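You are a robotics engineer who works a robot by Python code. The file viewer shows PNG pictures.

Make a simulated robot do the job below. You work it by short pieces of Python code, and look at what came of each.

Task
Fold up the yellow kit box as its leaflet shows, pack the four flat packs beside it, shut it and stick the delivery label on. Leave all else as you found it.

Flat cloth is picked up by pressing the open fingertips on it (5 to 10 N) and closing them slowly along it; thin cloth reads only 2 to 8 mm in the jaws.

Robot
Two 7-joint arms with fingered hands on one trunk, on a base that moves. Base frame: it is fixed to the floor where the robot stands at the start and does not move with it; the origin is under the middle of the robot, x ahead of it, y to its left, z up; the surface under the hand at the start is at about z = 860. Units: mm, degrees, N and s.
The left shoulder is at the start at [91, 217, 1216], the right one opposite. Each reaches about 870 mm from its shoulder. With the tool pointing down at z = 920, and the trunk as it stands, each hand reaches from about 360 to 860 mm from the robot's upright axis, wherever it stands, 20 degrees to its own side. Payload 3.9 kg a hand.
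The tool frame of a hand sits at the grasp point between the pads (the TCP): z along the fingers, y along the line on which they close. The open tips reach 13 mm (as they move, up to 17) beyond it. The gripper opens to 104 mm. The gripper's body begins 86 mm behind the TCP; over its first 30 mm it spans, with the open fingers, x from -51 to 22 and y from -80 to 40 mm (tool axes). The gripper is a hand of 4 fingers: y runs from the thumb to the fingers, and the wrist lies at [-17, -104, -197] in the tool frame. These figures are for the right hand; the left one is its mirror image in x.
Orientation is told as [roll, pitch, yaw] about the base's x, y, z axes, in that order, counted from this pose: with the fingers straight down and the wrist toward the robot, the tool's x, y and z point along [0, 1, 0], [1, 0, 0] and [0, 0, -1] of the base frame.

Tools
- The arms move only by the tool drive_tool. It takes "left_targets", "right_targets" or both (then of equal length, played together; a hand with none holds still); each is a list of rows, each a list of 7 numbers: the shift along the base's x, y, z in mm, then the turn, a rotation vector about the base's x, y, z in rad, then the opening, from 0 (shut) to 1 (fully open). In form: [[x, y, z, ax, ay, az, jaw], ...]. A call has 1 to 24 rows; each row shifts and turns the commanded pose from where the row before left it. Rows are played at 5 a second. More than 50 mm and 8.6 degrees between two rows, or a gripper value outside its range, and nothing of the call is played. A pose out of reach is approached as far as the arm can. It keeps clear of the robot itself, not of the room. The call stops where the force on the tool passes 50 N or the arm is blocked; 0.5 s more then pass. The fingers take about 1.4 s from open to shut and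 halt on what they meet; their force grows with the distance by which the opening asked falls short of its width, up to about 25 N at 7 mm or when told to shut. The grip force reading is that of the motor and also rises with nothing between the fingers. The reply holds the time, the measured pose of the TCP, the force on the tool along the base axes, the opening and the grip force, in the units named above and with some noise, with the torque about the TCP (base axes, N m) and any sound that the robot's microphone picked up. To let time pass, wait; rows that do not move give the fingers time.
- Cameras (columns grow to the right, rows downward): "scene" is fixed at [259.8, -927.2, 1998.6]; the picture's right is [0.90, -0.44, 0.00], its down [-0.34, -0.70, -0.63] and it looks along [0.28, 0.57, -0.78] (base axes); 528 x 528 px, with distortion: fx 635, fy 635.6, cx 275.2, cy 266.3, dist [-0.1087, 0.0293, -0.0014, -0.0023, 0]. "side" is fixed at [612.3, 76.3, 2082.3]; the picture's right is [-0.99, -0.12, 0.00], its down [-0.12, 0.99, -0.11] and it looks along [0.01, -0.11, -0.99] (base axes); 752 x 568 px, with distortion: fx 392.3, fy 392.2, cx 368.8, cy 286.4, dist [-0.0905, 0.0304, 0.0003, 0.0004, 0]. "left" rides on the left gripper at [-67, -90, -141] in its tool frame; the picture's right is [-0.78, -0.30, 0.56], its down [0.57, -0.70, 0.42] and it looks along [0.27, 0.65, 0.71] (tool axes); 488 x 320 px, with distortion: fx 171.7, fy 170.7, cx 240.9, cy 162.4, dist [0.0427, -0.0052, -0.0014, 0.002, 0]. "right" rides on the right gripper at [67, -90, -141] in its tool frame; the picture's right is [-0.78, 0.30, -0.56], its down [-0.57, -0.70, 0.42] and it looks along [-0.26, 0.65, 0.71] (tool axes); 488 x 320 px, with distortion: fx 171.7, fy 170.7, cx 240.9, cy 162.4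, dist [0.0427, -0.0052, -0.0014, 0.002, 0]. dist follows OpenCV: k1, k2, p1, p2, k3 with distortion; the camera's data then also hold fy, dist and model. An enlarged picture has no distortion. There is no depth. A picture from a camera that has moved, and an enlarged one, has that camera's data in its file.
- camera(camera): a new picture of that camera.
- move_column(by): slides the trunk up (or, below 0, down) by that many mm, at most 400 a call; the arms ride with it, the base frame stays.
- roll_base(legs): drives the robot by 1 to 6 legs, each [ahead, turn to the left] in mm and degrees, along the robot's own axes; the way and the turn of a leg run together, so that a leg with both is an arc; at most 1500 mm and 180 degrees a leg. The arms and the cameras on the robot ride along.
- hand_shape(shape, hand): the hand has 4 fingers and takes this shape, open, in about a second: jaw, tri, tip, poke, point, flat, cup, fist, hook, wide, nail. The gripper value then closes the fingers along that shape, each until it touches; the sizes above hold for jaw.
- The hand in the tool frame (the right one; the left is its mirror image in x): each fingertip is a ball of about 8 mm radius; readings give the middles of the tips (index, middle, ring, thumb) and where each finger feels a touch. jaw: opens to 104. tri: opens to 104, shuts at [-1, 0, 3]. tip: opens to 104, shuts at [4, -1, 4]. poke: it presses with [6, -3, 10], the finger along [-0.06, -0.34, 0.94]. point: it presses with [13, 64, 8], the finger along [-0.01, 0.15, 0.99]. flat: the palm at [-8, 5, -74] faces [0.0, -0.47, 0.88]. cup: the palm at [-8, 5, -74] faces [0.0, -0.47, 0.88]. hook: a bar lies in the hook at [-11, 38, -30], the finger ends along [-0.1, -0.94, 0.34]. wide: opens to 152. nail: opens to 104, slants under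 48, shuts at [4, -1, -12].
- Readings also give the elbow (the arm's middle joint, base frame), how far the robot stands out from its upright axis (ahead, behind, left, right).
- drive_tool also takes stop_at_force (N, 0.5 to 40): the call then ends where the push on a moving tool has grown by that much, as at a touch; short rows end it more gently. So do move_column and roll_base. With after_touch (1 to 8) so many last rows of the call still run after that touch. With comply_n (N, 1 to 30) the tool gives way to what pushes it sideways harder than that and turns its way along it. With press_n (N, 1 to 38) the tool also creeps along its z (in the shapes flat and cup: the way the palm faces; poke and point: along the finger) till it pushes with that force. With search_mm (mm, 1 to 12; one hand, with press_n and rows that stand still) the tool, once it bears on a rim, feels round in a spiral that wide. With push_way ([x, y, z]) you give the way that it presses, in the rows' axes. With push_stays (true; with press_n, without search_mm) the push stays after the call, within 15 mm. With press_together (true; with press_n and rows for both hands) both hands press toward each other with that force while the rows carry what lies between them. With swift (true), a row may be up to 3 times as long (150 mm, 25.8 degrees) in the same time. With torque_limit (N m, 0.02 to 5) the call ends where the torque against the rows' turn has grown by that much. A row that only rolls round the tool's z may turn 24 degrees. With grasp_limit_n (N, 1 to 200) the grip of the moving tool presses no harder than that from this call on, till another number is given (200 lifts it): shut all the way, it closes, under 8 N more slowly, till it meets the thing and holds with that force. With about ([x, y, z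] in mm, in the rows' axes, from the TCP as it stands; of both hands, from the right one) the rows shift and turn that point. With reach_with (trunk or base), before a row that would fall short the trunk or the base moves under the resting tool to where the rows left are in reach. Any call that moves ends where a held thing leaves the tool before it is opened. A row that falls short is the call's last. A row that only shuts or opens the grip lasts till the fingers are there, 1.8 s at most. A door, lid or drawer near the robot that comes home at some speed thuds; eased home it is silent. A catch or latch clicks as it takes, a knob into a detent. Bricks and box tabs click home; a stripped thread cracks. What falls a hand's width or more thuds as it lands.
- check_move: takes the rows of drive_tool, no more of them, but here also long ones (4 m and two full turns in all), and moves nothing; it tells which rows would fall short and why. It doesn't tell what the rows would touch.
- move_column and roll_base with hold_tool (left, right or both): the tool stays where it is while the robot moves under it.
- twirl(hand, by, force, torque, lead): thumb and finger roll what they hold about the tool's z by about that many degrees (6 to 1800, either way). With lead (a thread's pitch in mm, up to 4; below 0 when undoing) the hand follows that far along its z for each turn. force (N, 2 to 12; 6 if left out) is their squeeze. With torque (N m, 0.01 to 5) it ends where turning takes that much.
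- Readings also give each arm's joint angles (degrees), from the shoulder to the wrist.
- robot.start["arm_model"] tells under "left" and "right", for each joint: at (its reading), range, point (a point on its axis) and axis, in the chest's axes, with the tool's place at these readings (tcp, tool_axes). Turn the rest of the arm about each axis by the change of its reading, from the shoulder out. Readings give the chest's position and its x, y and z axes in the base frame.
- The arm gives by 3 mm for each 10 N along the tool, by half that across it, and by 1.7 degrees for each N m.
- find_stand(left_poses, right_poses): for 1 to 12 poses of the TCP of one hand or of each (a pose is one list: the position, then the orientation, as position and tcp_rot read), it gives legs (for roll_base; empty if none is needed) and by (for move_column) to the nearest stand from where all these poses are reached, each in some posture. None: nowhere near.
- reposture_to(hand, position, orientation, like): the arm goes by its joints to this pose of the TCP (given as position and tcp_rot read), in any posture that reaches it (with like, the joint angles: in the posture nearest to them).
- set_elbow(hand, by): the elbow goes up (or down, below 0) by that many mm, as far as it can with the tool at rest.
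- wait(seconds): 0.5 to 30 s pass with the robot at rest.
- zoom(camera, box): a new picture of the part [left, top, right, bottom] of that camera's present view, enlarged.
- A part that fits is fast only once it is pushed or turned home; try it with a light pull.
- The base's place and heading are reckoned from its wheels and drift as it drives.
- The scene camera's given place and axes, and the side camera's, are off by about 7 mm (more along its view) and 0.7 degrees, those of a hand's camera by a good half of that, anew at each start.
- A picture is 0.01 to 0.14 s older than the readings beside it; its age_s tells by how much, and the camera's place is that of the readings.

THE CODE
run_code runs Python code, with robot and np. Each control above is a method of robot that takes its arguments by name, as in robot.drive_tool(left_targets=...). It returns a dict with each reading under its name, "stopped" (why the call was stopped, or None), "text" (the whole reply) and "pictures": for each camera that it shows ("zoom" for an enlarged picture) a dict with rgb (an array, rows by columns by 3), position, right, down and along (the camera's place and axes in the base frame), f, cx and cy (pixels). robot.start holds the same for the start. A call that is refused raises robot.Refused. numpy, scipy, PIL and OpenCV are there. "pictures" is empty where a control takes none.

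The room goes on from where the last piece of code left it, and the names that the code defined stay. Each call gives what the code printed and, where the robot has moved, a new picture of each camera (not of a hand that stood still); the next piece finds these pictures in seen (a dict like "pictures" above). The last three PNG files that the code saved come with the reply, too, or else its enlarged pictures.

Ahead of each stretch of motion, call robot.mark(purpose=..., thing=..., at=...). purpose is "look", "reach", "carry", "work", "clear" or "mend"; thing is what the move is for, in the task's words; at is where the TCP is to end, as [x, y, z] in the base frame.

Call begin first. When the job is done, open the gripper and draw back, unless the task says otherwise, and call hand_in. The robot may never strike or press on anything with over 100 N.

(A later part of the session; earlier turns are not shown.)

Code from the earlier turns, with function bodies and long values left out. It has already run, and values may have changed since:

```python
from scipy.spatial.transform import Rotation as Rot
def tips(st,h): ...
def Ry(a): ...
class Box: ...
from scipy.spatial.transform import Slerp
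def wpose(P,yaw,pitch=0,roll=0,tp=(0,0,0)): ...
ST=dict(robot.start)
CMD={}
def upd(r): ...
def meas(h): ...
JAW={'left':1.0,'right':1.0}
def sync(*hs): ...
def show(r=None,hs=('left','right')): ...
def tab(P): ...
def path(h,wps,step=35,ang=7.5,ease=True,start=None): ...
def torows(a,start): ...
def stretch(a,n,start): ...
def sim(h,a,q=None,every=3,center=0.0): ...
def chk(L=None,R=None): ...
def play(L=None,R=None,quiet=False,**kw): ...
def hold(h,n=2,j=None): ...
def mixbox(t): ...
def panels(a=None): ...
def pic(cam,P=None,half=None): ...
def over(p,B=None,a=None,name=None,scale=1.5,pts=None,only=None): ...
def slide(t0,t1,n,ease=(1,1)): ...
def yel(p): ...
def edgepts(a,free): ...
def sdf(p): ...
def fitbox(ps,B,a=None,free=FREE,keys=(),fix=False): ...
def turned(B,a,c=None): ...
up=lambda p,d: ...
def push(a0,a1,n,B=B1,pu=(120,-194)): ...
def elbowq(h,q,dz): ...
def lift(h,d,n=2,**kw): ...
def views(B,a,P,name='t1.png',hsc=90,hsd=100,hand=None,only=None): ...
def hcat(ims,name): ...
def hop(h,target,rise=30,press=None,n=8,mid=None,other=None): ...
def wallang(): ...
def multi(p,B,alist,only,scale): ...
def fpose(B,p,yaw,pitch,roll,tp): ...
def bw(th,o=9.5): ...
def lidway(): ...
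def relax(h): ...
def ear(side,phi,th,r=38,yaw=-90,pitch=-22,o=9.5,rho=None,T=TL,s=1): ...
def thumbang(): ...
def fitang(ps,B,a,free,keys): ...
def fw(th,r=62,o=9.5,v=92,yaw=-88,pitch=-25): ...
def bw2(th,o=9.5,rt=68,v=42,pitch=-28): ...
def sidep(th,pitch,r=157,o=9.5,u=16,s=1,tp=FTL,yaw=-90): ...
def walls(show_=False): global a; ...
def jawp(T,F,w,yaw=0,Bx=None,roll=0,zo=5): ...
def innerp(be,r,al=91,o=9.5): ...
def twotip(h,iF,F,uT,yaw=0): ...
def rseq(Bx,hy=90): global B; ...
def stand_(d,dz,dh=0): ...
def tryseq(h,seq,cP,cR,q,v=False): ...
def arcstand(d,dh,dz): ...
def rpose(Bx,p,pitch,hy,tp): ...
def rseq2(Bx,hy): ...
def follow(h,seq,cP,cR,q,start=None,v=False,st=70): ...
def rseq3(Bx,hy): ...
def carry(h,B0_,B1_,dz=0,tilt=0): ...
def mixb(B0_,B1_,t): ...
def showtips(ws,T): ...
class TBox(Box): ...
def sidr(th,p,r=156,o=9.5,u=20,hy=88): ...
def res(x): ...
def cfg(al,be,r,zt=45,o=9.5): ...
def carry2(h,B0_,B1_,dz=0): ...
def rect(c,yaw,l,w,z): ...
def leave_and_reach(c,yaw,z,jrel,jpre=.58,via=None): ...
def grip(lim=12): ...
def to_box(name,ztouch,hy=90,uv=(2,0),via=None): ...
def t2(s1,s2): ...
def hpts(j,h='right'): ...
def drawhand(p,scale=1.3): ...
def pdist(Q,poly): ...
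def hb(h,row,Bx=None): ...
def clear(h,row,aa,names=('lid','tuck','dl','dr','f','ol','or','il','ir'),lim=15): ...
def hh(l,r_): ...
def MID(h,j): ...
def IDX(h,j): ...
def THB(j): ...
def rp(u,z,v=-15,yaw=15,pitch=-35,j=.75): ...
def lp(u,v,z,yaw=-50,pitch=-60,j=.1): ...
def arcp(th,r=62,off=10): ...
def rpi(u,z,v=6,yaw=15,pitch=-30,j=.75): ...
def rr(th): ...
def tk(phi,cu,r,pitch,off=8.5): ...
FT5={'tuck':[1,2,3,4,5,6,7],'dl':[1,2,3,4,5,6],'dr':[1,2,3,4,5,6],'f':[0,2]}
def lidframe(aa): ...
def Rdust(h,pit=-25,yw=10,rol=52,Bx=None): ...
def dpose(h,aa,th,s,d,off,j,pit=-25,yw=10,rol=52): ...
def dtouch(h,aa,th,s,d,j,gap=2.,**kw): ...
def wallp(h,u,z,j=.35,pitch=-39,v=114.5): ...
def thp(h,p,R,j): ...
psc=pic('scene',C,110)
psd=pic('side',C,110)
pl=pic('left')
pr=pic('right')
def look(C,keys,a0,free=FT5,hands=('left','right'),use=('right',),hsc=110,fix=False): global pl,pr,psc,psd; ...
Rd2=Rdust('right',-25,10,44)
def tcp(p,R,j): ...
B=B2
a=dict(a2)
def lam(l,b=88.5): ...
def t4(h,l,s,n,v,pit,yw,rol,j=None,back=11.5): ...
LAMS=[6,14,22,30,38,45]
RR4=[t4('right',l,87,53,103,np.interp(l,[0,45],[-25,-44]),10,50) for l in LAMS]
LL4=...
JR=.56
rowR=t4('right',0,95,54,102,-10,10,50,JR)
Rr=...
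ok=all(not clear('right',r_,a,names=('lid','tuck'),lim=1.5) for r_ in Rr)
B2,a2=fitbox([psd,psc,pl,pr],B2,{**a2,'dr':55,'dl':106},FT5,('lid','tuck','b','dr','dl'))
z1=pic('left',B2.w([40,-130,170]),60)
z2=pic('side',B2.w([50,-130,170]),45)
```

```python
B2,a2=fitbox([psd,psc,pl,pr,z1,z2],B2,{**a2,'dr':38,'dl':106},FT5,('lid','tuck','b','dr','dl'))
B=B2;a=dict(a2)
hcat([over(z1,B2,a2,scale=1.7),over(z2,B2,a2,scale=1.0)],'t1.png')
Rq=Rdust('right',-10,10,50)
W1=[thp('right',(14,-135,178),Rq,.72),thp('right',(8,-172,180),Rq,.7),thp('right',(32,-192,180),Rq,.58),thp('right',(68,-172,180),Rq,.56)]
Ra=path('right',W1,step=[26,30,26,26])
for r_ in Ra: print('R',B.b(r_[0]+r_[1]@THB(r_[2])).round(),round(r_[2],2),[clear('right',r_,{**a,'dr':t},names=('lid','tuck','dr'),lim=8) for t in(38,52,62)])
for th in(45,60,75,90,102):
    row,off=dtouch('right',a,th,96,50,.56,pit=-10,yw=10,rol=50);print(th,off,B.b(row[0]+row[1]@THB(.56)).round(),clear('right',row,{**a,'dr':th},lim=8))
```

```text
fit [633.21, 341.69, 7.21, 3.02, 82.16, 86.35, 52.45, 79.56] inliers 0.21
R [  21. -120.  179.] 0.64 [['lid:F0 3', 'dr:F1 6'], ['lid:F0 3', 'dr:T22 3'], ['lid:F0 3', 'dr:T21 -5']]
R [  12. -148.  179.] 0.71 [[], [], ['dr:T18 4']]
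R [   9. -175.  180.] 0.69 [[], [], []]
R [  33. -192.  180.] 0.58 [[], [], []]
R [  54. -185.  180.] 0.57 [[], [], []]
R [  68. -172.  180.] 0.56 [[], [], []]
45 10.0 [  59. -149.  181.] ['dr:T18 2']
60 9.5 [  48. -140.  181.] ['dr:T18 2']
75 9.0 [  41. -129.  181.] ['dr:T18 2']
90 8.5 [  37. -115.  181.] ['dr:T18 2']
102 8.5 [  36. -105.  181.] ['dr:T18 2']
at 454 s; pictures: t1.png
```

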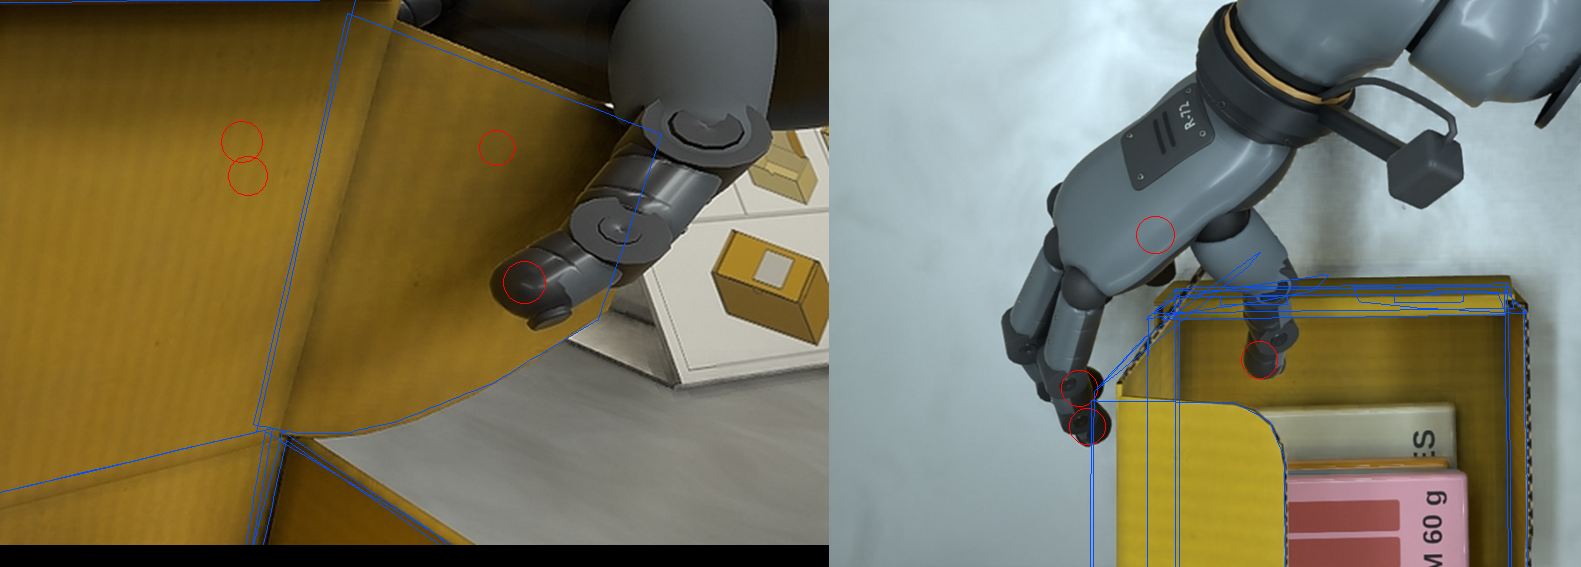

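```python
B=Box(633.9,338.7,7.57);a={**a,'lid':5.5,'b':87.1,'tuck':58.6,'dl':105,'dr':45}
W1=[thp('right',(16,-135,178),Rq,.7),thp('right',(9,-172,180),Rq,.68),thp('right',(32,-191,181),Rq,.57),thp('right',(68,-168,183),Rq,.56)]
Ra=path('right',W1,step=[24,28,24,22])
robot.mark(purpose='mend',thing='right dust flap of the lid',at=Ra[-1][0].round().tolist())
play(R=Ra);show(hs=('left',))
B2,a2=look(B.w([50,0,150]),('lid','tuck','b','dr','dl'),{**a,'dr':48},use=('left','right'))
```

```text
dev right [ 0.6 -1.2 -3.4] 0.4
  * left_touch [None, None, None, [-4.7, -49.6, 8.3]]
  * right joints allow a turn about the tool's z of [100.0, -70.0]
t 455.7 chest [21.4, 106.0, 1090.3] base [23.5, 101.7, 13.8]
right [759.6, 189.6, 1046.3] [48.1, -9.5, 17.6] F [0.4, -0.7, -0.3] T [0.0, 0.0, -0.02] gap 59.2 0.0 q [ 56.  46. -28.  86.  76. -52.  44.] el [ 419. -183. 1014.]
t 455.7 chest [21.4, 106.0, 1090.3] base [23.5, 101.7, 13.8]
left [688.8, 451.0, 1047.2] [-47.9, -29.8, 10.0] F [-0.4, 1.3, -0.2] T [0.03, 0.01, -0.01] gap 87.6 0.2 q [ 62.  71. -66.  82.  -4.  18. 132.] el [ 172.  607. 1087.]
fit [634.04, 339.18, 7.42, 0.9, 60.29, 89.99, 43.36, 103.65] inliers 0.25
left [[112.7, 94.3, 220.2], [120.5, 110.5, 205.2], [53.5, 163.7, 197.0], [25.4, 99.8, 163.0]]
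right [[138.7, -148.9, 197.9], [143.5, -162.2, 182.8], [107.3, -225.4, 199.4], [68.0, -169.0, 178.7]]
at 458 s; pictures: scene, right, side, t1.png, t2.png
```

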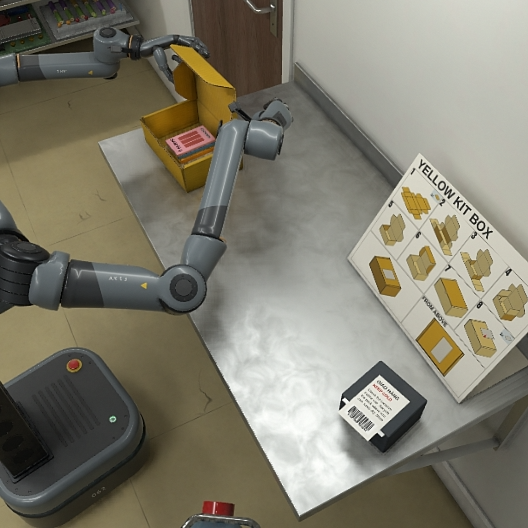

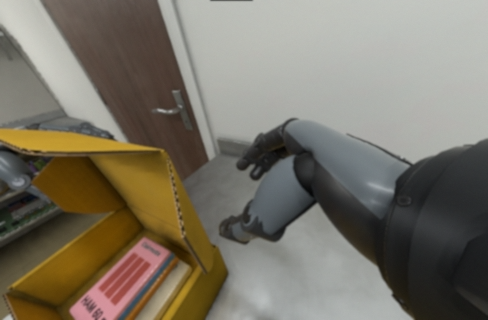

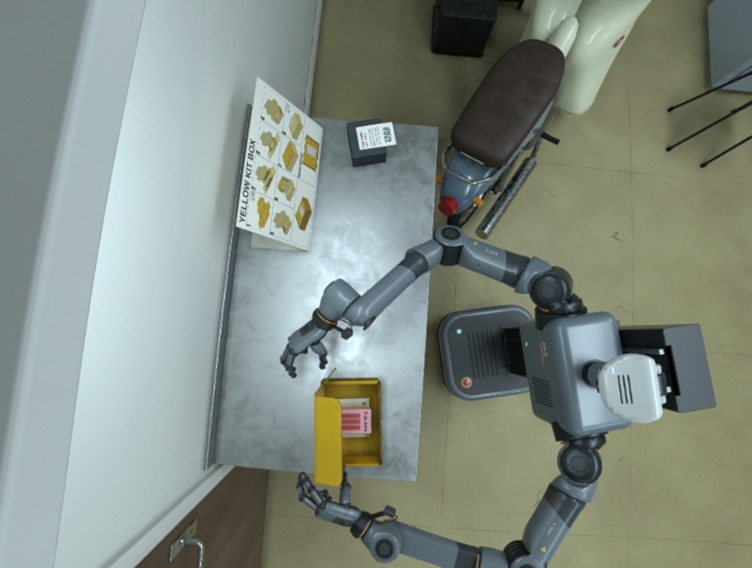

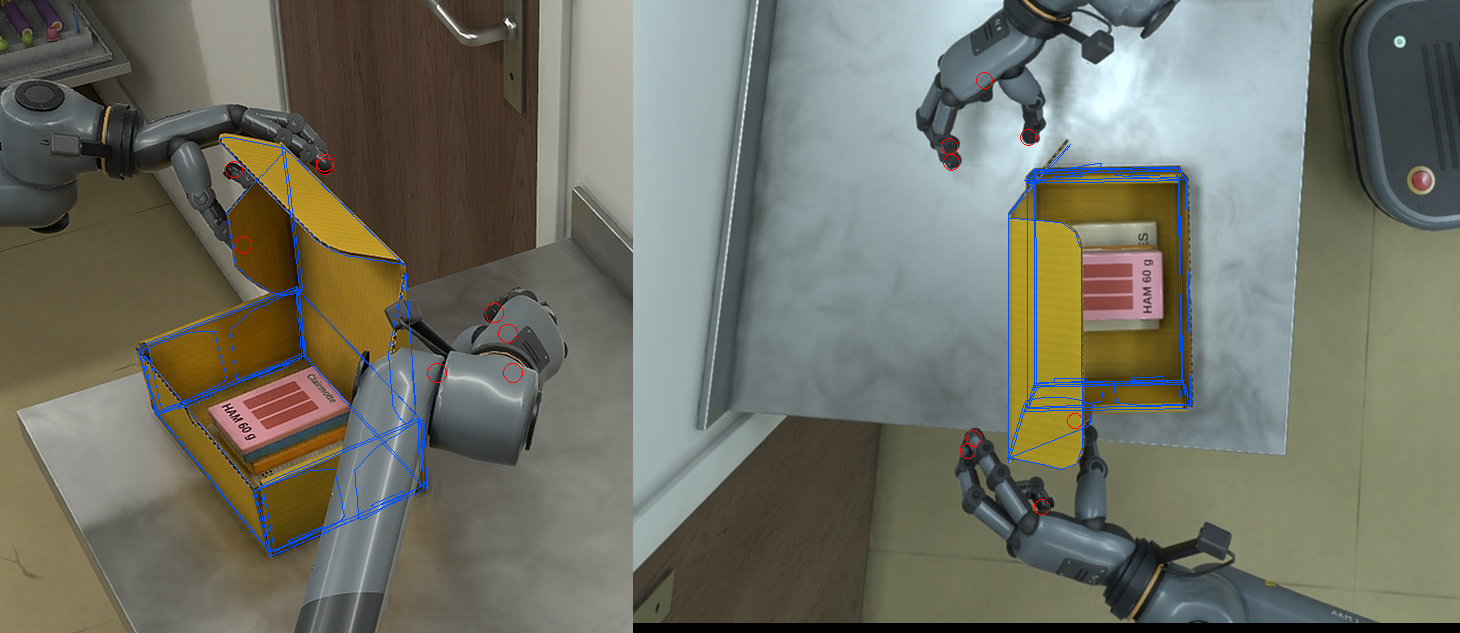

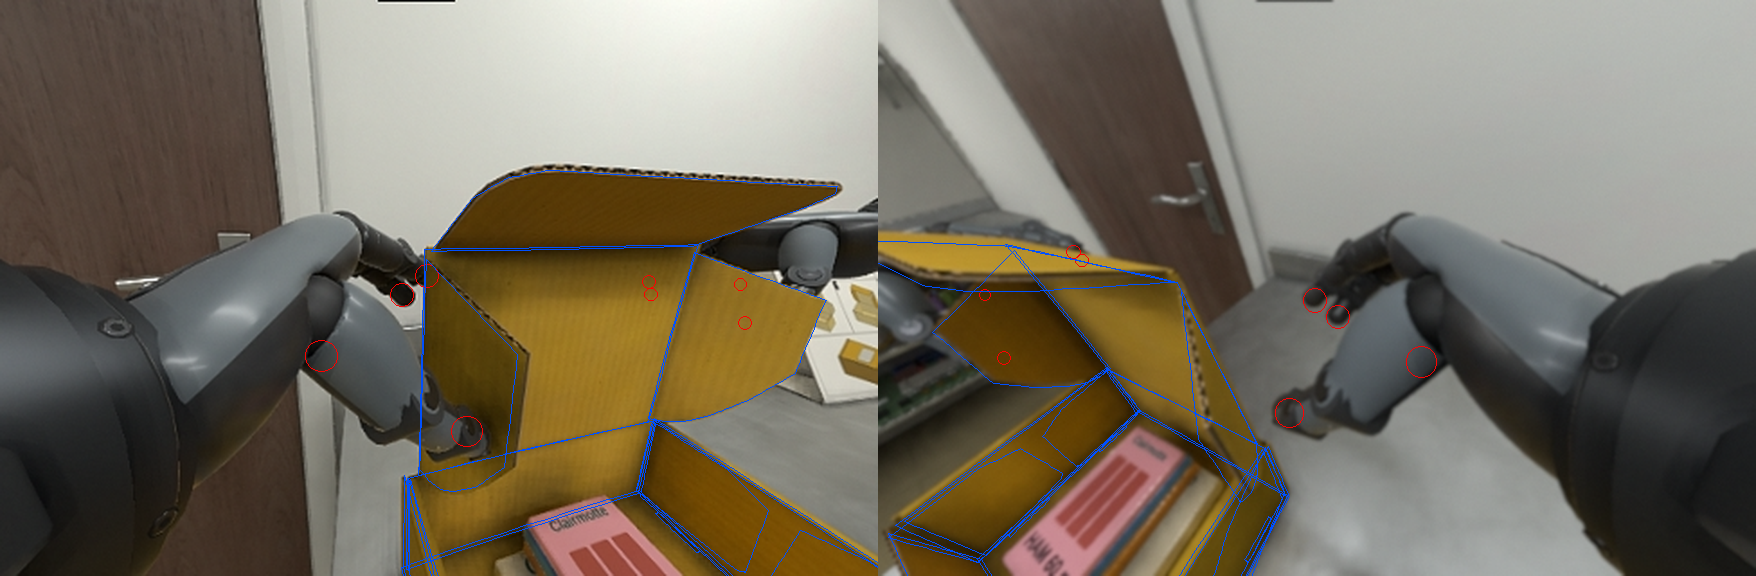

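```python
B=B2;a={**a2,'b':88.5,'lid':3}
rows=[dtouch('right',{**a,'lid':l},th,97,d,.56,pit=-10,yw=10,rol=50)[0] for th,d,l in[(43,55,3),(58,55,4),(74,55,5),(90,54,4),(104,53,3)]]
Rr=path('right',rows,step=14)
print([B.b(r_[0]+r_[1]@THB(r_[2])).round().tolist() for r_ in Rr],[clear('right',r_,a,names=('lid','tuck'),lim=6) for r_ in Rr])
robot.mark(purpose='work',thing='right dust flap of the lid',at=Rr[-1][0].round().tolist())
play(R=Rr);show(hs=('left',))
B2,a2=look(B.w([50,0,150]),('lid','tuck','b','dr','dl'),{**a,'dr':101},use=('left','right'))
```

```text
[[63.0, -164.0, 182.0], [53.0, -156.0, 181.0], [42.0, -148.0, 180.0], [32.0, -140.0, 179.0], [26.0, -129.0, 178.0], [25.0, -116.0, 179.0], [21.0, -123.0, 180.0], [19.0, -135.0, 180.0]] [[], [], [], [], [], [], ['lid:F0 3'], ['lid:F0 2']]
  dev right [-0.4 -1.1 -3.8] 0.2
  * left_touch [None, None, None, [-4.9, -49.7, 8.2]]
  * right_touch [None, None, None, [4.0, -43.1, 11.7]]
  * right joints allow a turn about the tool's z of [120.0, -100.0]
t 460.8 chest [21.4, 105.5, 1090.6] base [23.5, 101.7, 13.8]
right [705.0, 216.5, 1042.6] [48.1, -9.8, 17.5] F [0.3, -1.0, 0.3] T [0.0, 0.04, 0.0] gap 58.9 0.1 q [ 51.  48. -30. 100.  68. -51.  57.] el [ 408. -202. 1000.]
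t 460.8 chest [21.4, 105.5, 1090.6] base [23.5, 101.7, 13.8]
left [689.0, 450.5, 1047.4] [-47.8, -30.0, 10.0] F [0.2, 1.8, -0.1] T [0.04, -0.01, -0.09] gap 86.8 0.1 q [ 62.  71. -66.  81.  -4.  18. 132.] el [ 172.  607. 1087.]
fit [633.43, 339.24, 7.1, -0.45, 60.74, 90.83, 74.09, 104.5] inliers 0.28
left [[112.9, 94.2, 220.6], [120.6, 110.6, 205.6], [53.3, 163.3, 197.2], [25.6, 99.3, 163.0]]
right [[89.2, -114.9, 194.4], [94.2, -128.2, 179.3], [58.1, -191.5, 195.7], [18.7, -135.2, 174.8]]
at 463 s; pictures: scene, right, side, t1.png, t2.png
```

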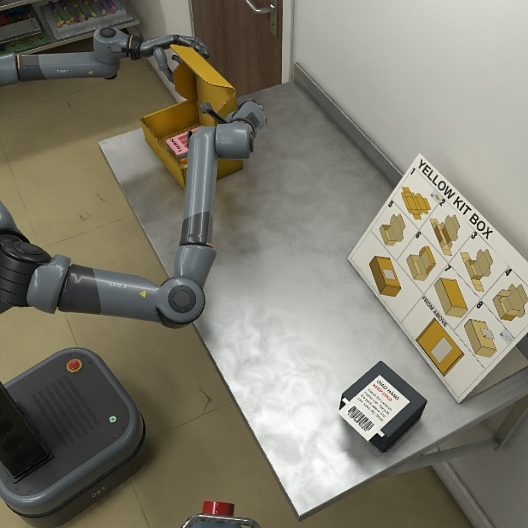

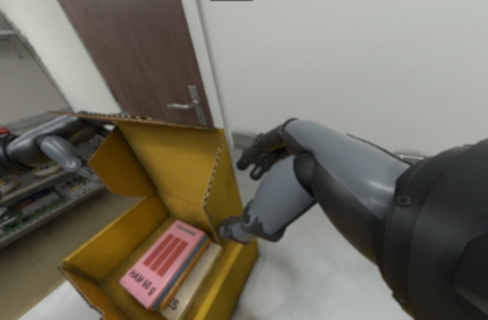

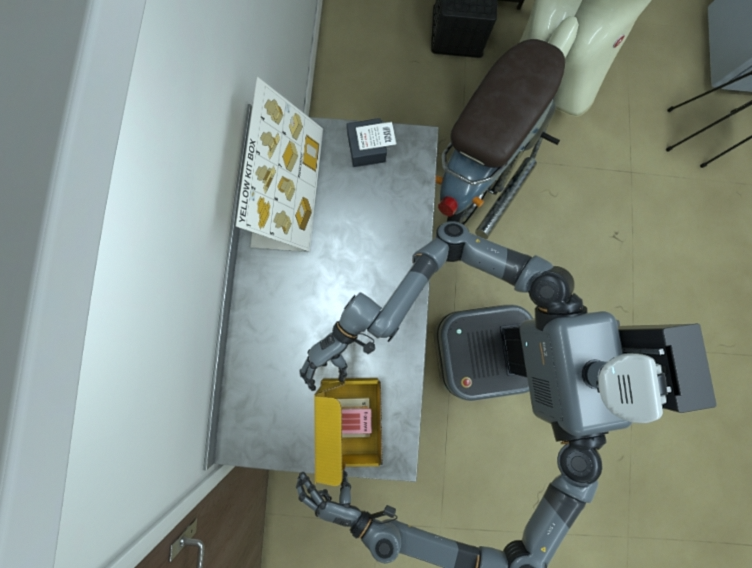

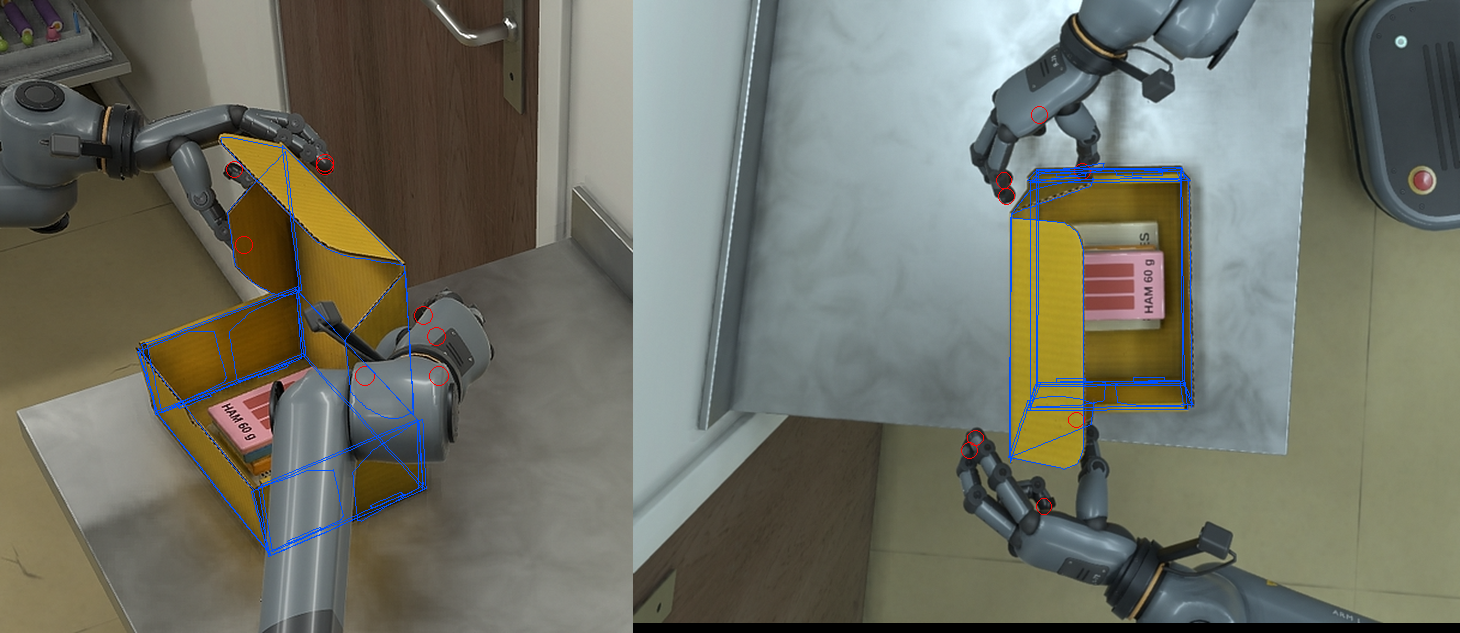

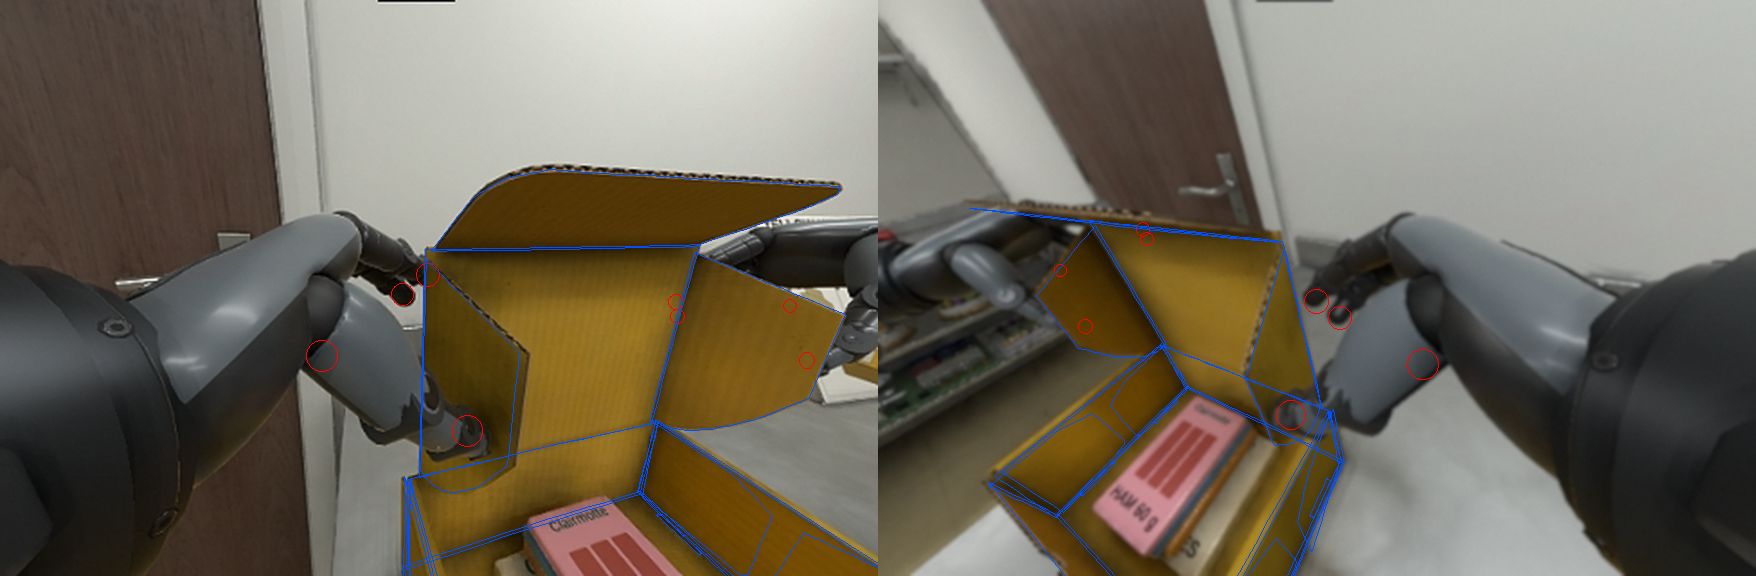

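```python
B=B2;a={**a2,'b':89,'lid':1.8}
Rr=path('right',[thp('right',(26,-128,181),Rq,.56),thp('right',(28,-115,182),Rq,.56),thp('right',(29,-101,183),Rq,.56)],step=11,ease=False)
print([B.b(r_[0]+r_[1]@THB(r_[2])).round().tolist() for r_ in Rr],[clear('right',r_,a,names=('lid','tuck'),lim=6) for r_ in Rr])
robot.mark(purpose='work',thing='right dust flap of the lid',at=Rr[-1][0].round().tolist())
play(R=Rr);show(hs=('left',))
B2,a2=look(B.w([50,0,150]),('lid','tuck','b','dr','dl'),{**a,'dr':101},use=('left','right'))
```

```text
[[26.0, -128.0, 181.0], [27.0, -119.0, 182.0], [29.0, -110.0, 182.0], [29.0, -101.0, 183.0]] [[], [], [], []]
  dev right [-0.7 -3.6 -4.5] 0.2
  * left_touch [None, None, None, [-5.0, -49.3, 8.1]]
  * right_touch [None, None, None, [4.7, -35.9, 7.8]]
  * right joints allow a turn about the tool's z of [110.0, -90.0]
t 465.1 chest [21.5, 105.5, 1090.6] base [23.5, 101.7, 13.8]
right [709.5, 248.6, 1045.2] [48.1, -9.7, 17.5] F [1.1, -1.2, -0.2] T [0.01, -0.04, 0.06] gap 59.1 0.2 q [ 55.  43. -32.  96.  64. -50.  59.] el [ 420. -176. 1007.]
t 465.1 chest [21.5, 105.5, 1090.6] base [23.5, 101.7, 13.8]
left [689.1, 450.4, 1047.4] [-47.8, -30.0, 10.0] F [-0.8, 0.8, -0.3] T [0.05, 0.0, -0.06] gap 86.7 0.1 q [ 62.  71. -66.  82.  -4.  18. 132.] el [ 172.  607. 1087.]
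fit [634.03, 338.48, 7.16, -0.03, 60.24, 90.22, 101.74, 104.09] inliers 0.28
left [[112.5, 94.8, 220.6], [120.3, 111.2, 205.6], [53.0, 164.0, 197.2], [25.3, 100.0, 163.0]]
right [[97.1, -82.9, 196.9], [102.0, -96.2, 181.8], [65.9, -159.5, 198.3], [25.9, -103.2, 178.2]]
at 468 s; pictures: scene, right, side, t1.png, t2.png
```

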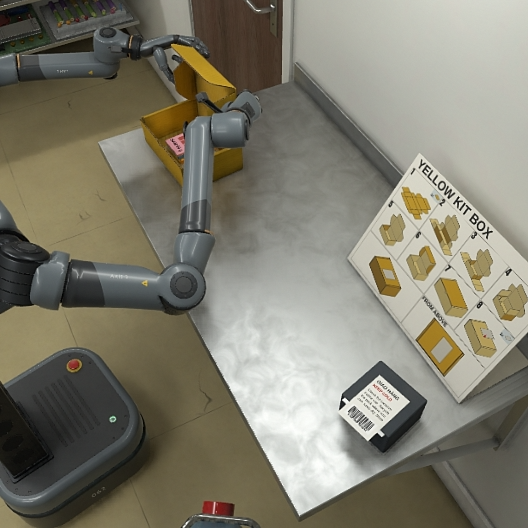

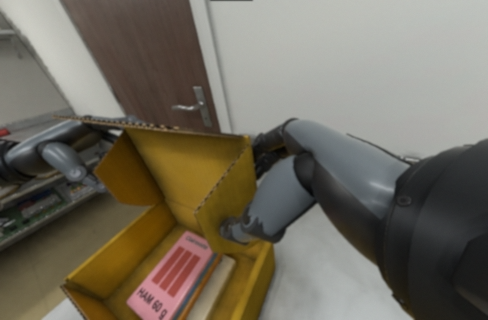

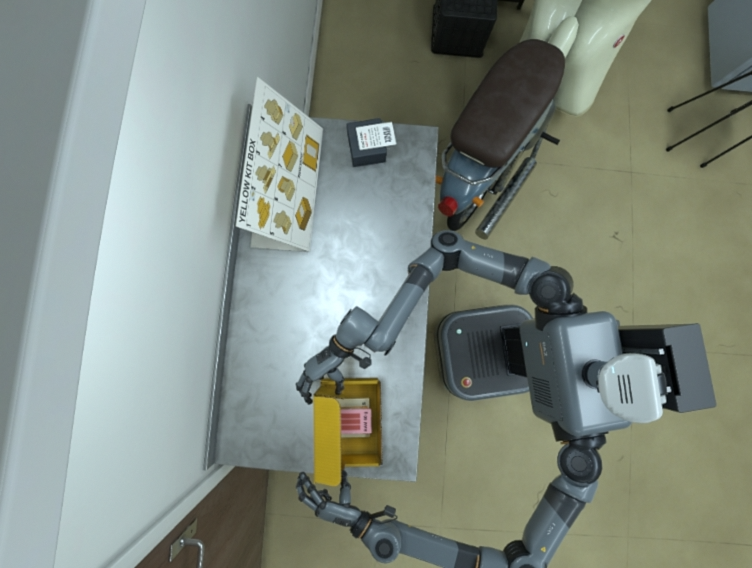

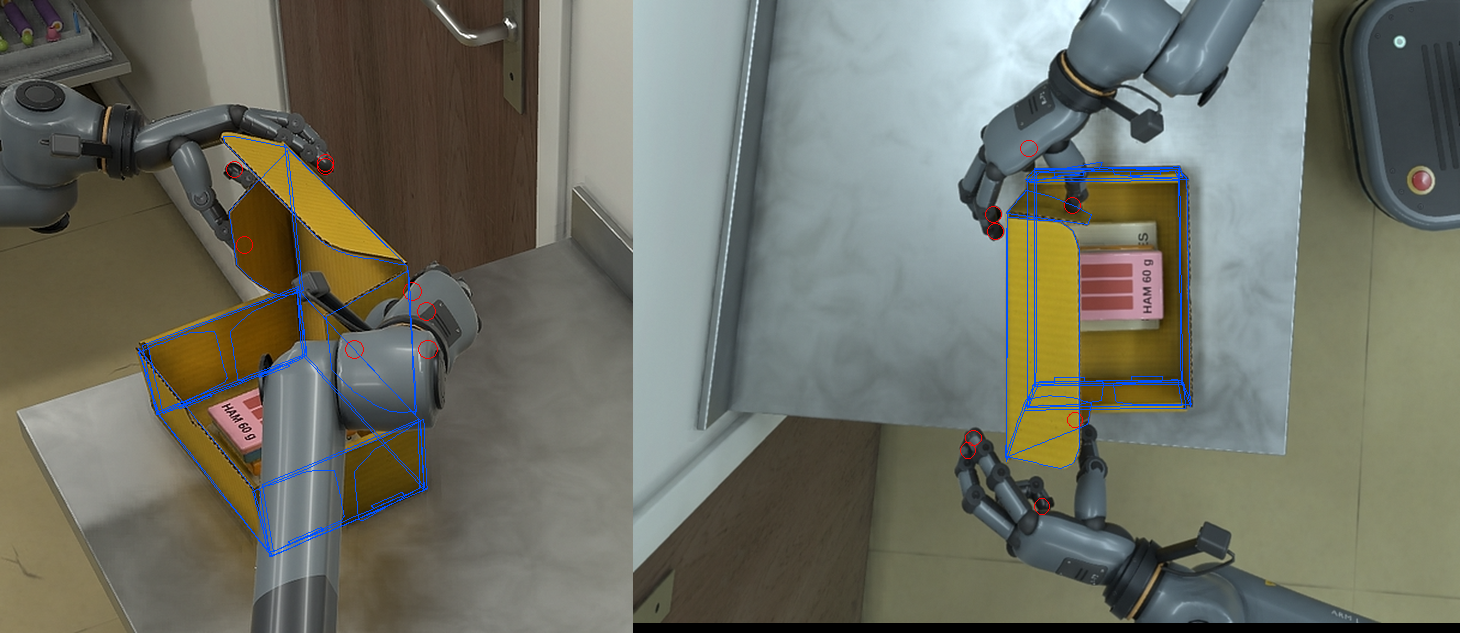

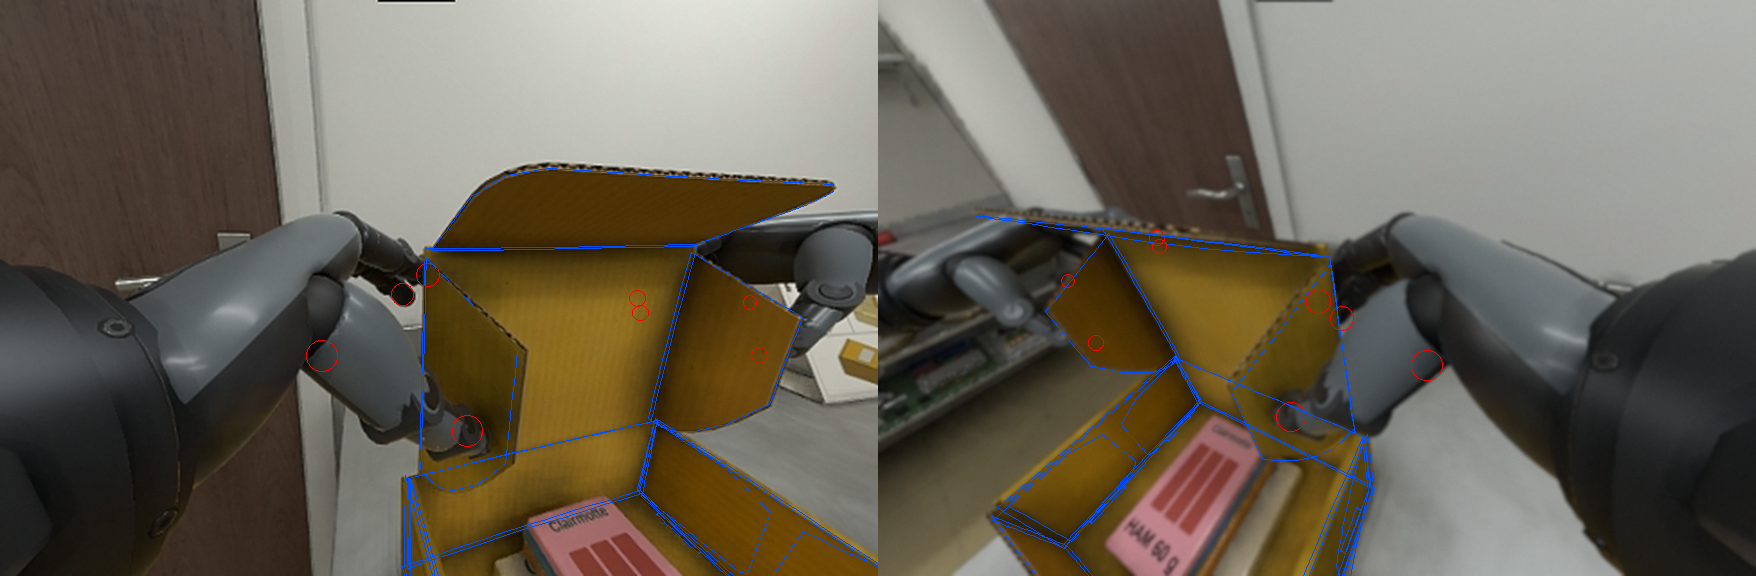

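```python
B=B2;a=dict(a2)
HG=np.array([82.,0,84.3])
def swing(h,dl,frac,tp_idx=3,start=None,extra=np.zeros(3)):
    P,R=start or CMD[h];tp=np.array(ST[h+'_fingertips'][tp_idx]);p=B.b(P+R@tp)
    p2=HG+Ry(-dl)@(p-HG)+extra;R2=B.R@Ry(-dl*frac)@B.R.T@R
    return B.w(p2)-R2@tp,R2,JAW[h]
ls=[2.5,7,12,17,22,27,32,37,41.5,44]
Rr=[swing('right',l,34/44) for l in ls];Ll=[swing('left',l,16/44) for l in ls]
for l,l_,r_ in list(zip(ls,Ll,Rr))[::3]:
    aa={**a,'b':90,'lid':l};print(l,clear('left',l_,aa,lim=10),clear('right',r_,aa,lim=10),hh(l_,r_))
robot.mark(purpose='work',thing='lid of the box, dust flaps going inside',at=Rr[-1][0].round().tolist())
play(Ll,Rr)
B2,a2=look(B.w([0,0,130]),('lid','tuck','b','dr','dl'),{**a,'lid':43,'b':89},use=('left','right'))
```

```text
2.5 ['dl:T18 0'] ['lid:F0 9', 'dr:T18 -3'] F-F 158
17 ['dl:T18 0'] ['dr:T18 -3'] F-F 158
32 ['dl:T18 0'] ['dr:T18 -3'] F-F 158
44 ['dl:T18 0'] ['dr:T18 -3'] F-F 158
  dev left [ 0.9  0.3 -5.8] 0.4
  * left_touch [None, None, None, [-5.0, -49.7, 7.7]]
  * right_touch [[10.9, 30.0, 5.4], [-10.0, 27.4, 5.2], None, [3.9, -30.2, 8.7]]
  * left joints allow a turn about the tool's z of [360.0, -200.0]
  * right joints allow a turn about the tool's z of [110.0, -330.0]
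t 471.4 chest [21.4, 105.5, 1090.4] base [23.5, 101.7, 13.8]
left [637.7, 442.1, 994.5] [-48.7, -46.1, 10.4] F [-0.6, 1.6, -0.4] T [0.05, -0.05, -0.03] gap 87.0 0.1 q [ 27.  59. -32.  93.  -6.  16. 102.] el [109. 590. 968.]
right [646.6, 242.8, 1001.2] [40.0, -43.3, 21.1] F [0.8, -0.4, 3.6] T [0.0, -0.05, -0.01] gap 50.9 1.0 q [ 28.  38. -32. 114.  20. -26.  58.] el [ 339. -204.  902.]
fit [634.14, 339.08, 8.09, 35.85, 59.67, 92.99, 103.36, 64.5] inliers 0.24
left [[51.1, 91.4, 178.6], [63.0, 107.6, 166.4], [1.7, 161.6, 139.8], [-16.0, 98.5, 97.3]]
right [[20.1, -82.7, 169.4], [30.1, -94.9, 157.6], [-8.8, -160.4, 157.2], [-22.4, -100.8, 116.9]]
at 472 s; pictures: scene, right, left, side, t1.png, t2.png
```

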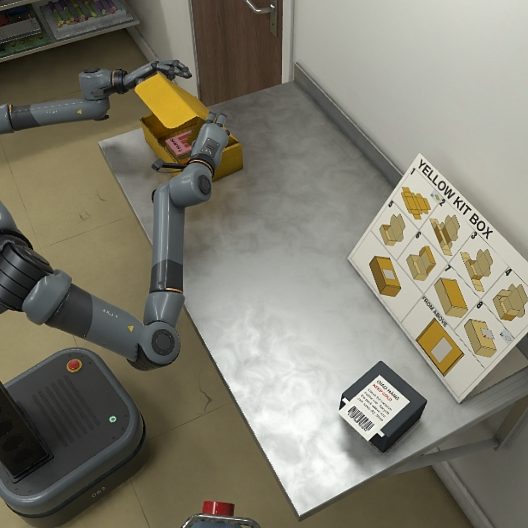

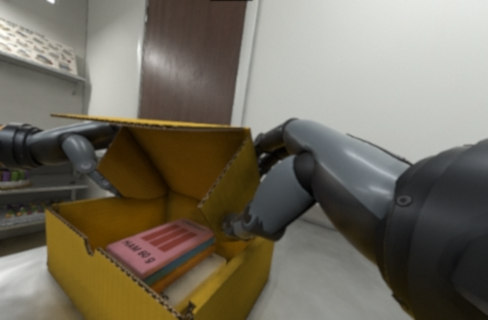

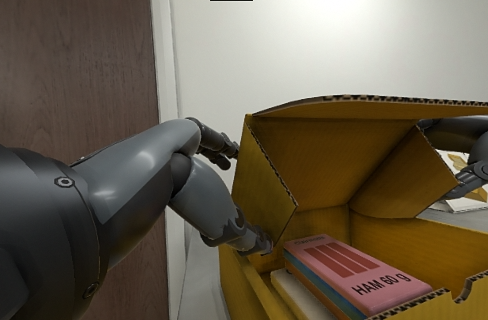

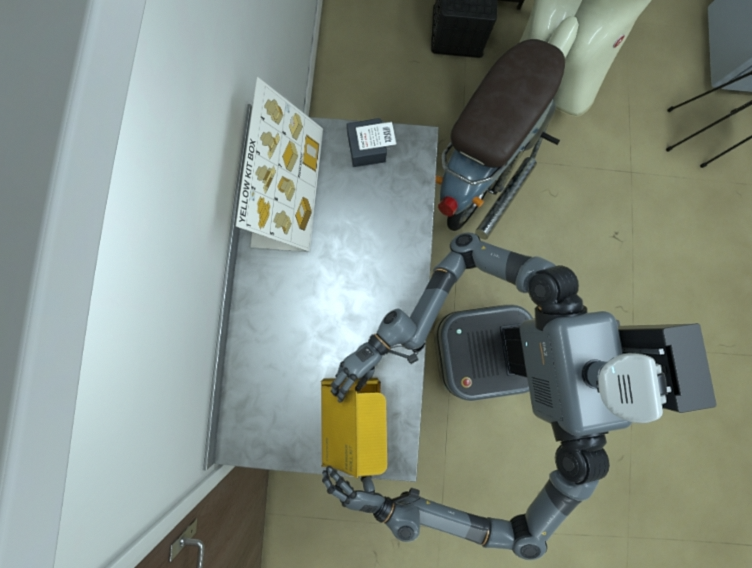

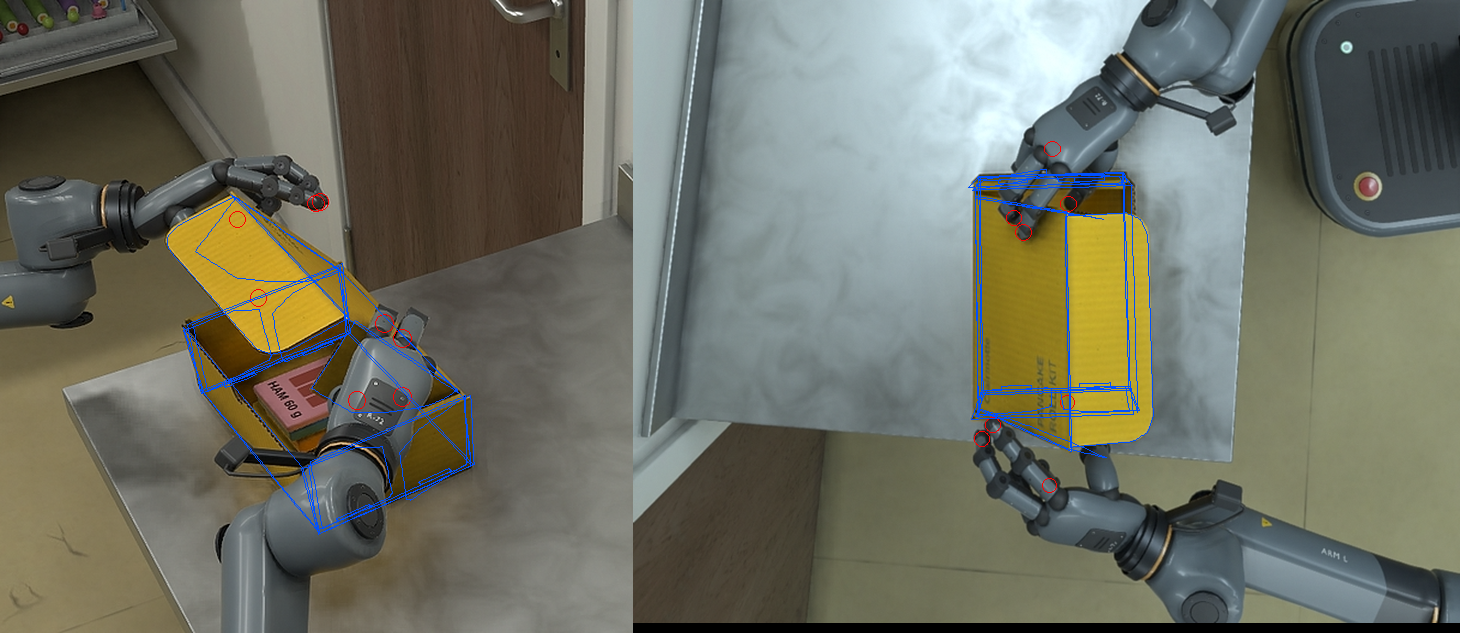

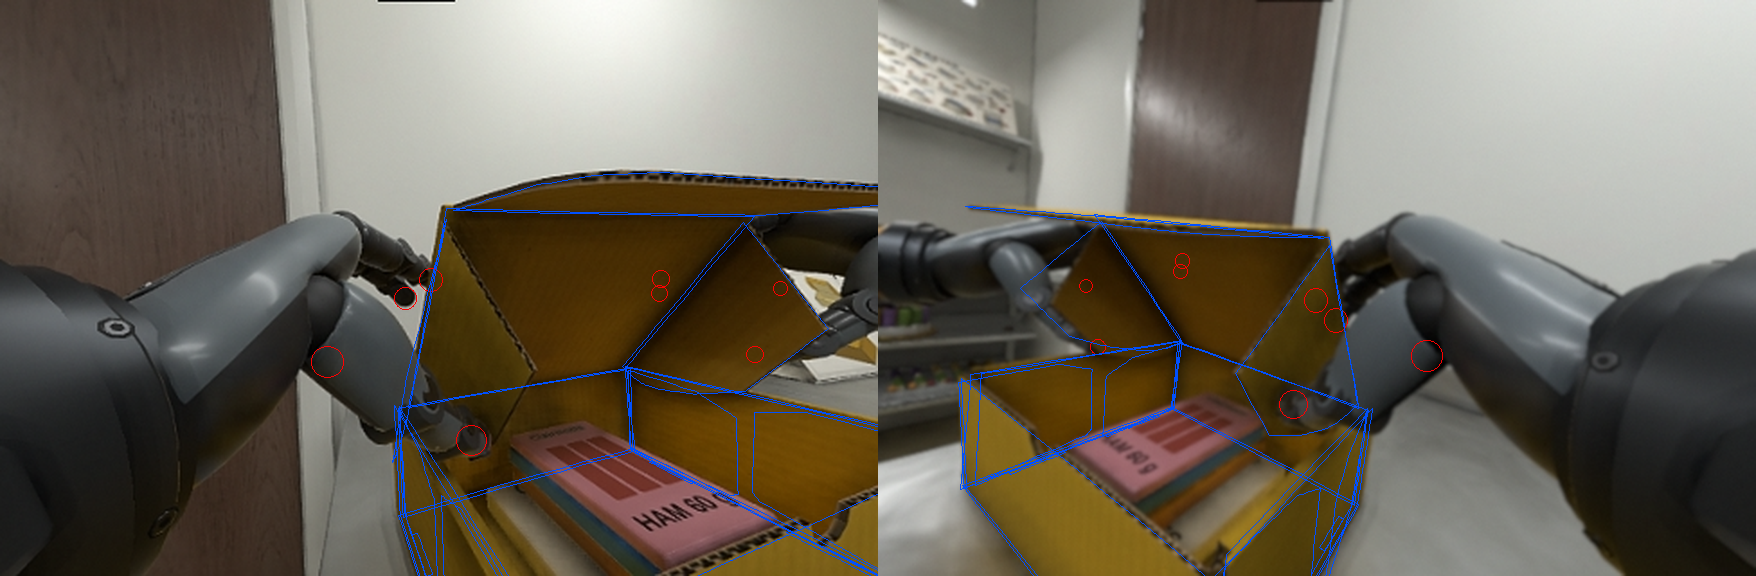

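```python
_hp=hpts
def hpts(j,h='right'):
    o=_hp(j,h);sg=1 if h=='right' else -1
    return np.r_[o,[[-33*sg,20,-33,9.5,3]]]
B2,a2=fitbox([psd,psc,pl,pr],B2,{**a2,'dl':105,'dr':103,'b':90,'lid':39},FT5,('lid','tuck','b','f'))
B=B2;a={**a2};print(a, panels(a)['lid'].round(),panels(a)['f'].round())
O,S,N=lidframe(a);t_=B.b(tips(ST,'right'));print([(round((x-O)@S),round((x-O)@N),round(x[1])) for x in t_])
HU=82.
def lidpt(l,s,n,v,hu=None): 
    t=np.radians(l);return np.array([(hu or HU)-s*np.sin(t)-n*np.cos(t),v,84.3+s*np.cos(t)-n*np.sin(t)])
def tuckpt(l,tau,r,v,off=10):
    c=lidpt(l,159,0,v);t=np.radians(l+tau);return c+r*np.array([-np.sin(t),0,np.cos(t)])+off*np.array([np.cos(t),0,np.sin(t)])
def rl(l,s=106,v=-82,yaw=70,pitch=-40,j=.62,n=-10): return (*B.pose(lidpt(l,s,n,v),yaw,pitch,0,IDX('right',j)),j)
def idxp(h,p,R,j): return B.w(p)-R@np.array(IDX(h,j)),R,j
Rg=rl(47)[1];sl=Slerp([0,1],Rot.from_matrix([CMD['right'][1],Rg]))
print(B.b(CMD['right'][0]+CMD['right'][1]@IDX('right',.56)),lidpt(39,106,-10,-82))
Rr=path('right',[idxp('right',lidpt(41,107,-10,-82),sl(.35).as_matrix(),.57),idxp('right',lidpt(44,107,-10,-82),sl(.7).as_matrix(),.6),rl(47,107)],step=20,ang=5)
Lg=lp(0,0,0,-40,-38,.7)[1];sl2=Slerp([0,1],Rot.from_matrix([CMD['left'][1],Lg]))
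Ll=path('left',[thp('left',(-22,120,118),sl2(.08).as_matrix(),.9),thp('left',(-75,140,140),sl2(.45).as_matrix(),.85),thp('left',(-135,112,160),sl2(.85).as_matrix(),.75),lp(*tuckpt(47,60,57,30,22),-40,-38,.7),lp(*tuckpt(47,60,57,30,13),-40,-38,.7)],step=[20,35,35,30,10])
n=max(len(Ll),len(Rr));print(len(Ll),len(Rr));Rr=stretch(Rr,n,(*CMD['right'],JAW['right']));Ll=stretch(Ll,n,(*CMD['left'],JAW['left']))
for i,(l_,r_) in enumerate(zip(Ll,Rr)):
    aa={**lam(39+8*(i+1)/n,90),'dl':90,'dr':90};print(i,clear('left',l_,aa,lim=12),clear('right',r_,aa,lim=8),hh(l_,r_))
q=sim('left',Ll);q2=sim('right',Rr)
T5=[(49,75,55,-42),(52,90,53,-47),(56,102,51,-51),(61,107,50,-54),(66,107,50,-55)]
L5=[lp(*tuckpt(l,t,r,30),-40,p,.7) for l,t,r,p in T5];R5=[rl(l,107) for l,t,r,p in T5]
for (l,t,r,p),l_,r_ in zip(T5,L5,R5):
    aa={**lam(l,90),'dl':90,'dr':90,'tuck':t};print(l,t,clear('left',l_,aa,lim=12),clear('right',r_,aa,lim=12),hh(l_,r_),panels(aa)['tuck'][4].round())
q=sim('left',L5,q,2);q2=sim('right',R5+[rl(91,107)],q2,2)
```

```text
fit [632.24, 339.34, 7.5, 37.98, 59.19, 91.07, 86.49] inliers 0.26
{'f': np.float64(86.49265487902618), 'b': np.float64(91.06895061913873), 'lid': np.float64(37.984719033539214), 'ebl': 90, 'efl': 90, 'ol': 90, 'il': 180, 'ebr': 82, 'efr': 86, 'or': 90, 'ir': 180, 'tuck': np.float64(59.191858740430526), 'dr': 103, 'dl': 105} [[  79. -107.   84.]
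 [  79.  107.   84.]
 [ -21.  107.  207.]
 [ -21. -107.  207.]] [[ -81. -115.    2.]
 [ -81.  115.    2.]
 [ -86.  115.   83.]
 [ -86. -115.   83.]]
[(102, -10, -83), (87, -11, -95), (110, 19, -161), (88, 56, -102)]
[ 23.2 -79.8 173. ] [ 23.1 -82.  173. ]
10 10
0 ['dl:T18 -5'] ['lid:F0 4', 'dr:T18 -8'] F-F 168
1 ['dl:T18 7'] ['lid:F0 4', 'dr:T18 -4'] F-F 178
2 [] ['lid:F0 5', 'dr:T18 2'] F-F 177
3 [] ['lid:F0 5', 'dr:T18 7'] F-F 180
4 ['lid:F9 9', 'tuck:F9 11'] ['lid:F0 4'] F-F 177
5 [] ['lid:F0 4'] F-F 168
6 [] ['lid:F0 4'] F-F 157
7 [] ['lid:F0 3'] F-F 143
8 ['tuck:F9 8'] ['lid:F0 3'] F-F 138
9 ['tuck:F9 5'] ['lid:F0 3'] F-F 135
  l 0 [ 636.  452. 1007.] [ 28.  62. -32.  93.  -6.  17. 103.] e 0 el [109. 600. 977.] wr [ 453.  580. 1015.]
  l 3 [ 575.  462. 1037.] [ 24.  80. -29. 103.  -9.  20. 106.] e 0 el [  57.  628. 1051.] wr [ 401.  595. 1081.]
  l 6 [ 508.  402. 1049.] [ 12.  97. -18. 121. -12.  14. 106.] e 0 el [  11.  627. 1125.] wr [ 343.  529. 1130.]
  l 9 [ 499.  368. 1023.] [ 20.  98. -29. 126. -17.   8. 107.] e 0 el [  19.  627. 1130.] wr [ 337.  491. 1114.]
  r 0 [ 648.  242. 1004.] [ 30.  41. -33. 114.  23. -24.  56.] e 0 el [ 345. -213.  913.] wr [ 543.   48. 1035.]
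  r 3 [ 651.  234. 1003.] [ 43.  58. -46. 112.  41. -11.  47.] e 0 el [ 374. -254.  998.] wr [ 575.   30. 1049.]
  r 6 [ 654.  228. 1001.] [ 74.  71. -82. 109.  55.   8.  41.] e 0 el [ 395. -256. 1123.] wr [ 605.   21. 1066.]
  r 9 [ 657.  224. 1001.] [  94.   70. -106.  102.   44.   22.   52.] e 0 el [ 402. -231. 1179.] wr [ 629.   19. 1084.]
49 75 ['tuck:F9 3'] ['lid:F0 3'] F-F 129 [-102.   82.  144.]
52 90 ['tuck:F9 3'] ['lid:F0 3'] F-F 123 [-90.  82. 120.]
56 102 ['tuck:F9 3'] ['lid:F0 3'] F-F 117 [-78.  82. 101.]
61 107 ['tuck:F9 3'] ['lid:F0 3'] F-F 114 [-72.  82.  85.]
66 107 ['tuck:F9 3', 'f:F9 10'] ['lid:F0 3'] F-F 114 [-71.  82.  72.]
  l 0 [504. 367. 998.] [ 12.  88. -24. 125. -19.   6. 100.] e 0 el [  18.  629. 1078.] wr [ 337.  494. 1075.]
  l 2 [519. 366. 957.] [  4.  66. -21. 119. -26.  10.  87.] e 0 el [ 16. 601. 967.] wr [343. 498. 999.]
  l 4 [520. 365. 925.] [ -0.  55. -20. 115. -28.  15.  79.] e 0 el [  7. 570. 917.] wr [342. 498. 953.]
  r 0 [654. 224. 998.] [  93.   70. -106.  102.   44.   22.   51.] e 0 el [ 401. -233. 1178.] wr [ 626.   19. 1082.]
  r 2 [645. 223. 989.] [  91.   71. -104.  105.   45.   20.   48.] e 0 el [ 399. -239. 1171.] wr [ 617.   18. 1072.]
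  r 4 [635. 222. 973.] [  87.   72. -101.  107.   47.   18.   44.] e 0 el [ 397. -246. 1159.] wr [ 607.   17. 1057.]
  r 5 [622. 220. 929.] [ 77.  71. -95. 109.  50.  16.  35.] e 0 el [ 397. -253. 1127.] wr [ 593.   15. 1012.]
at 472 s; pictures: none, as the robot has not moved
```

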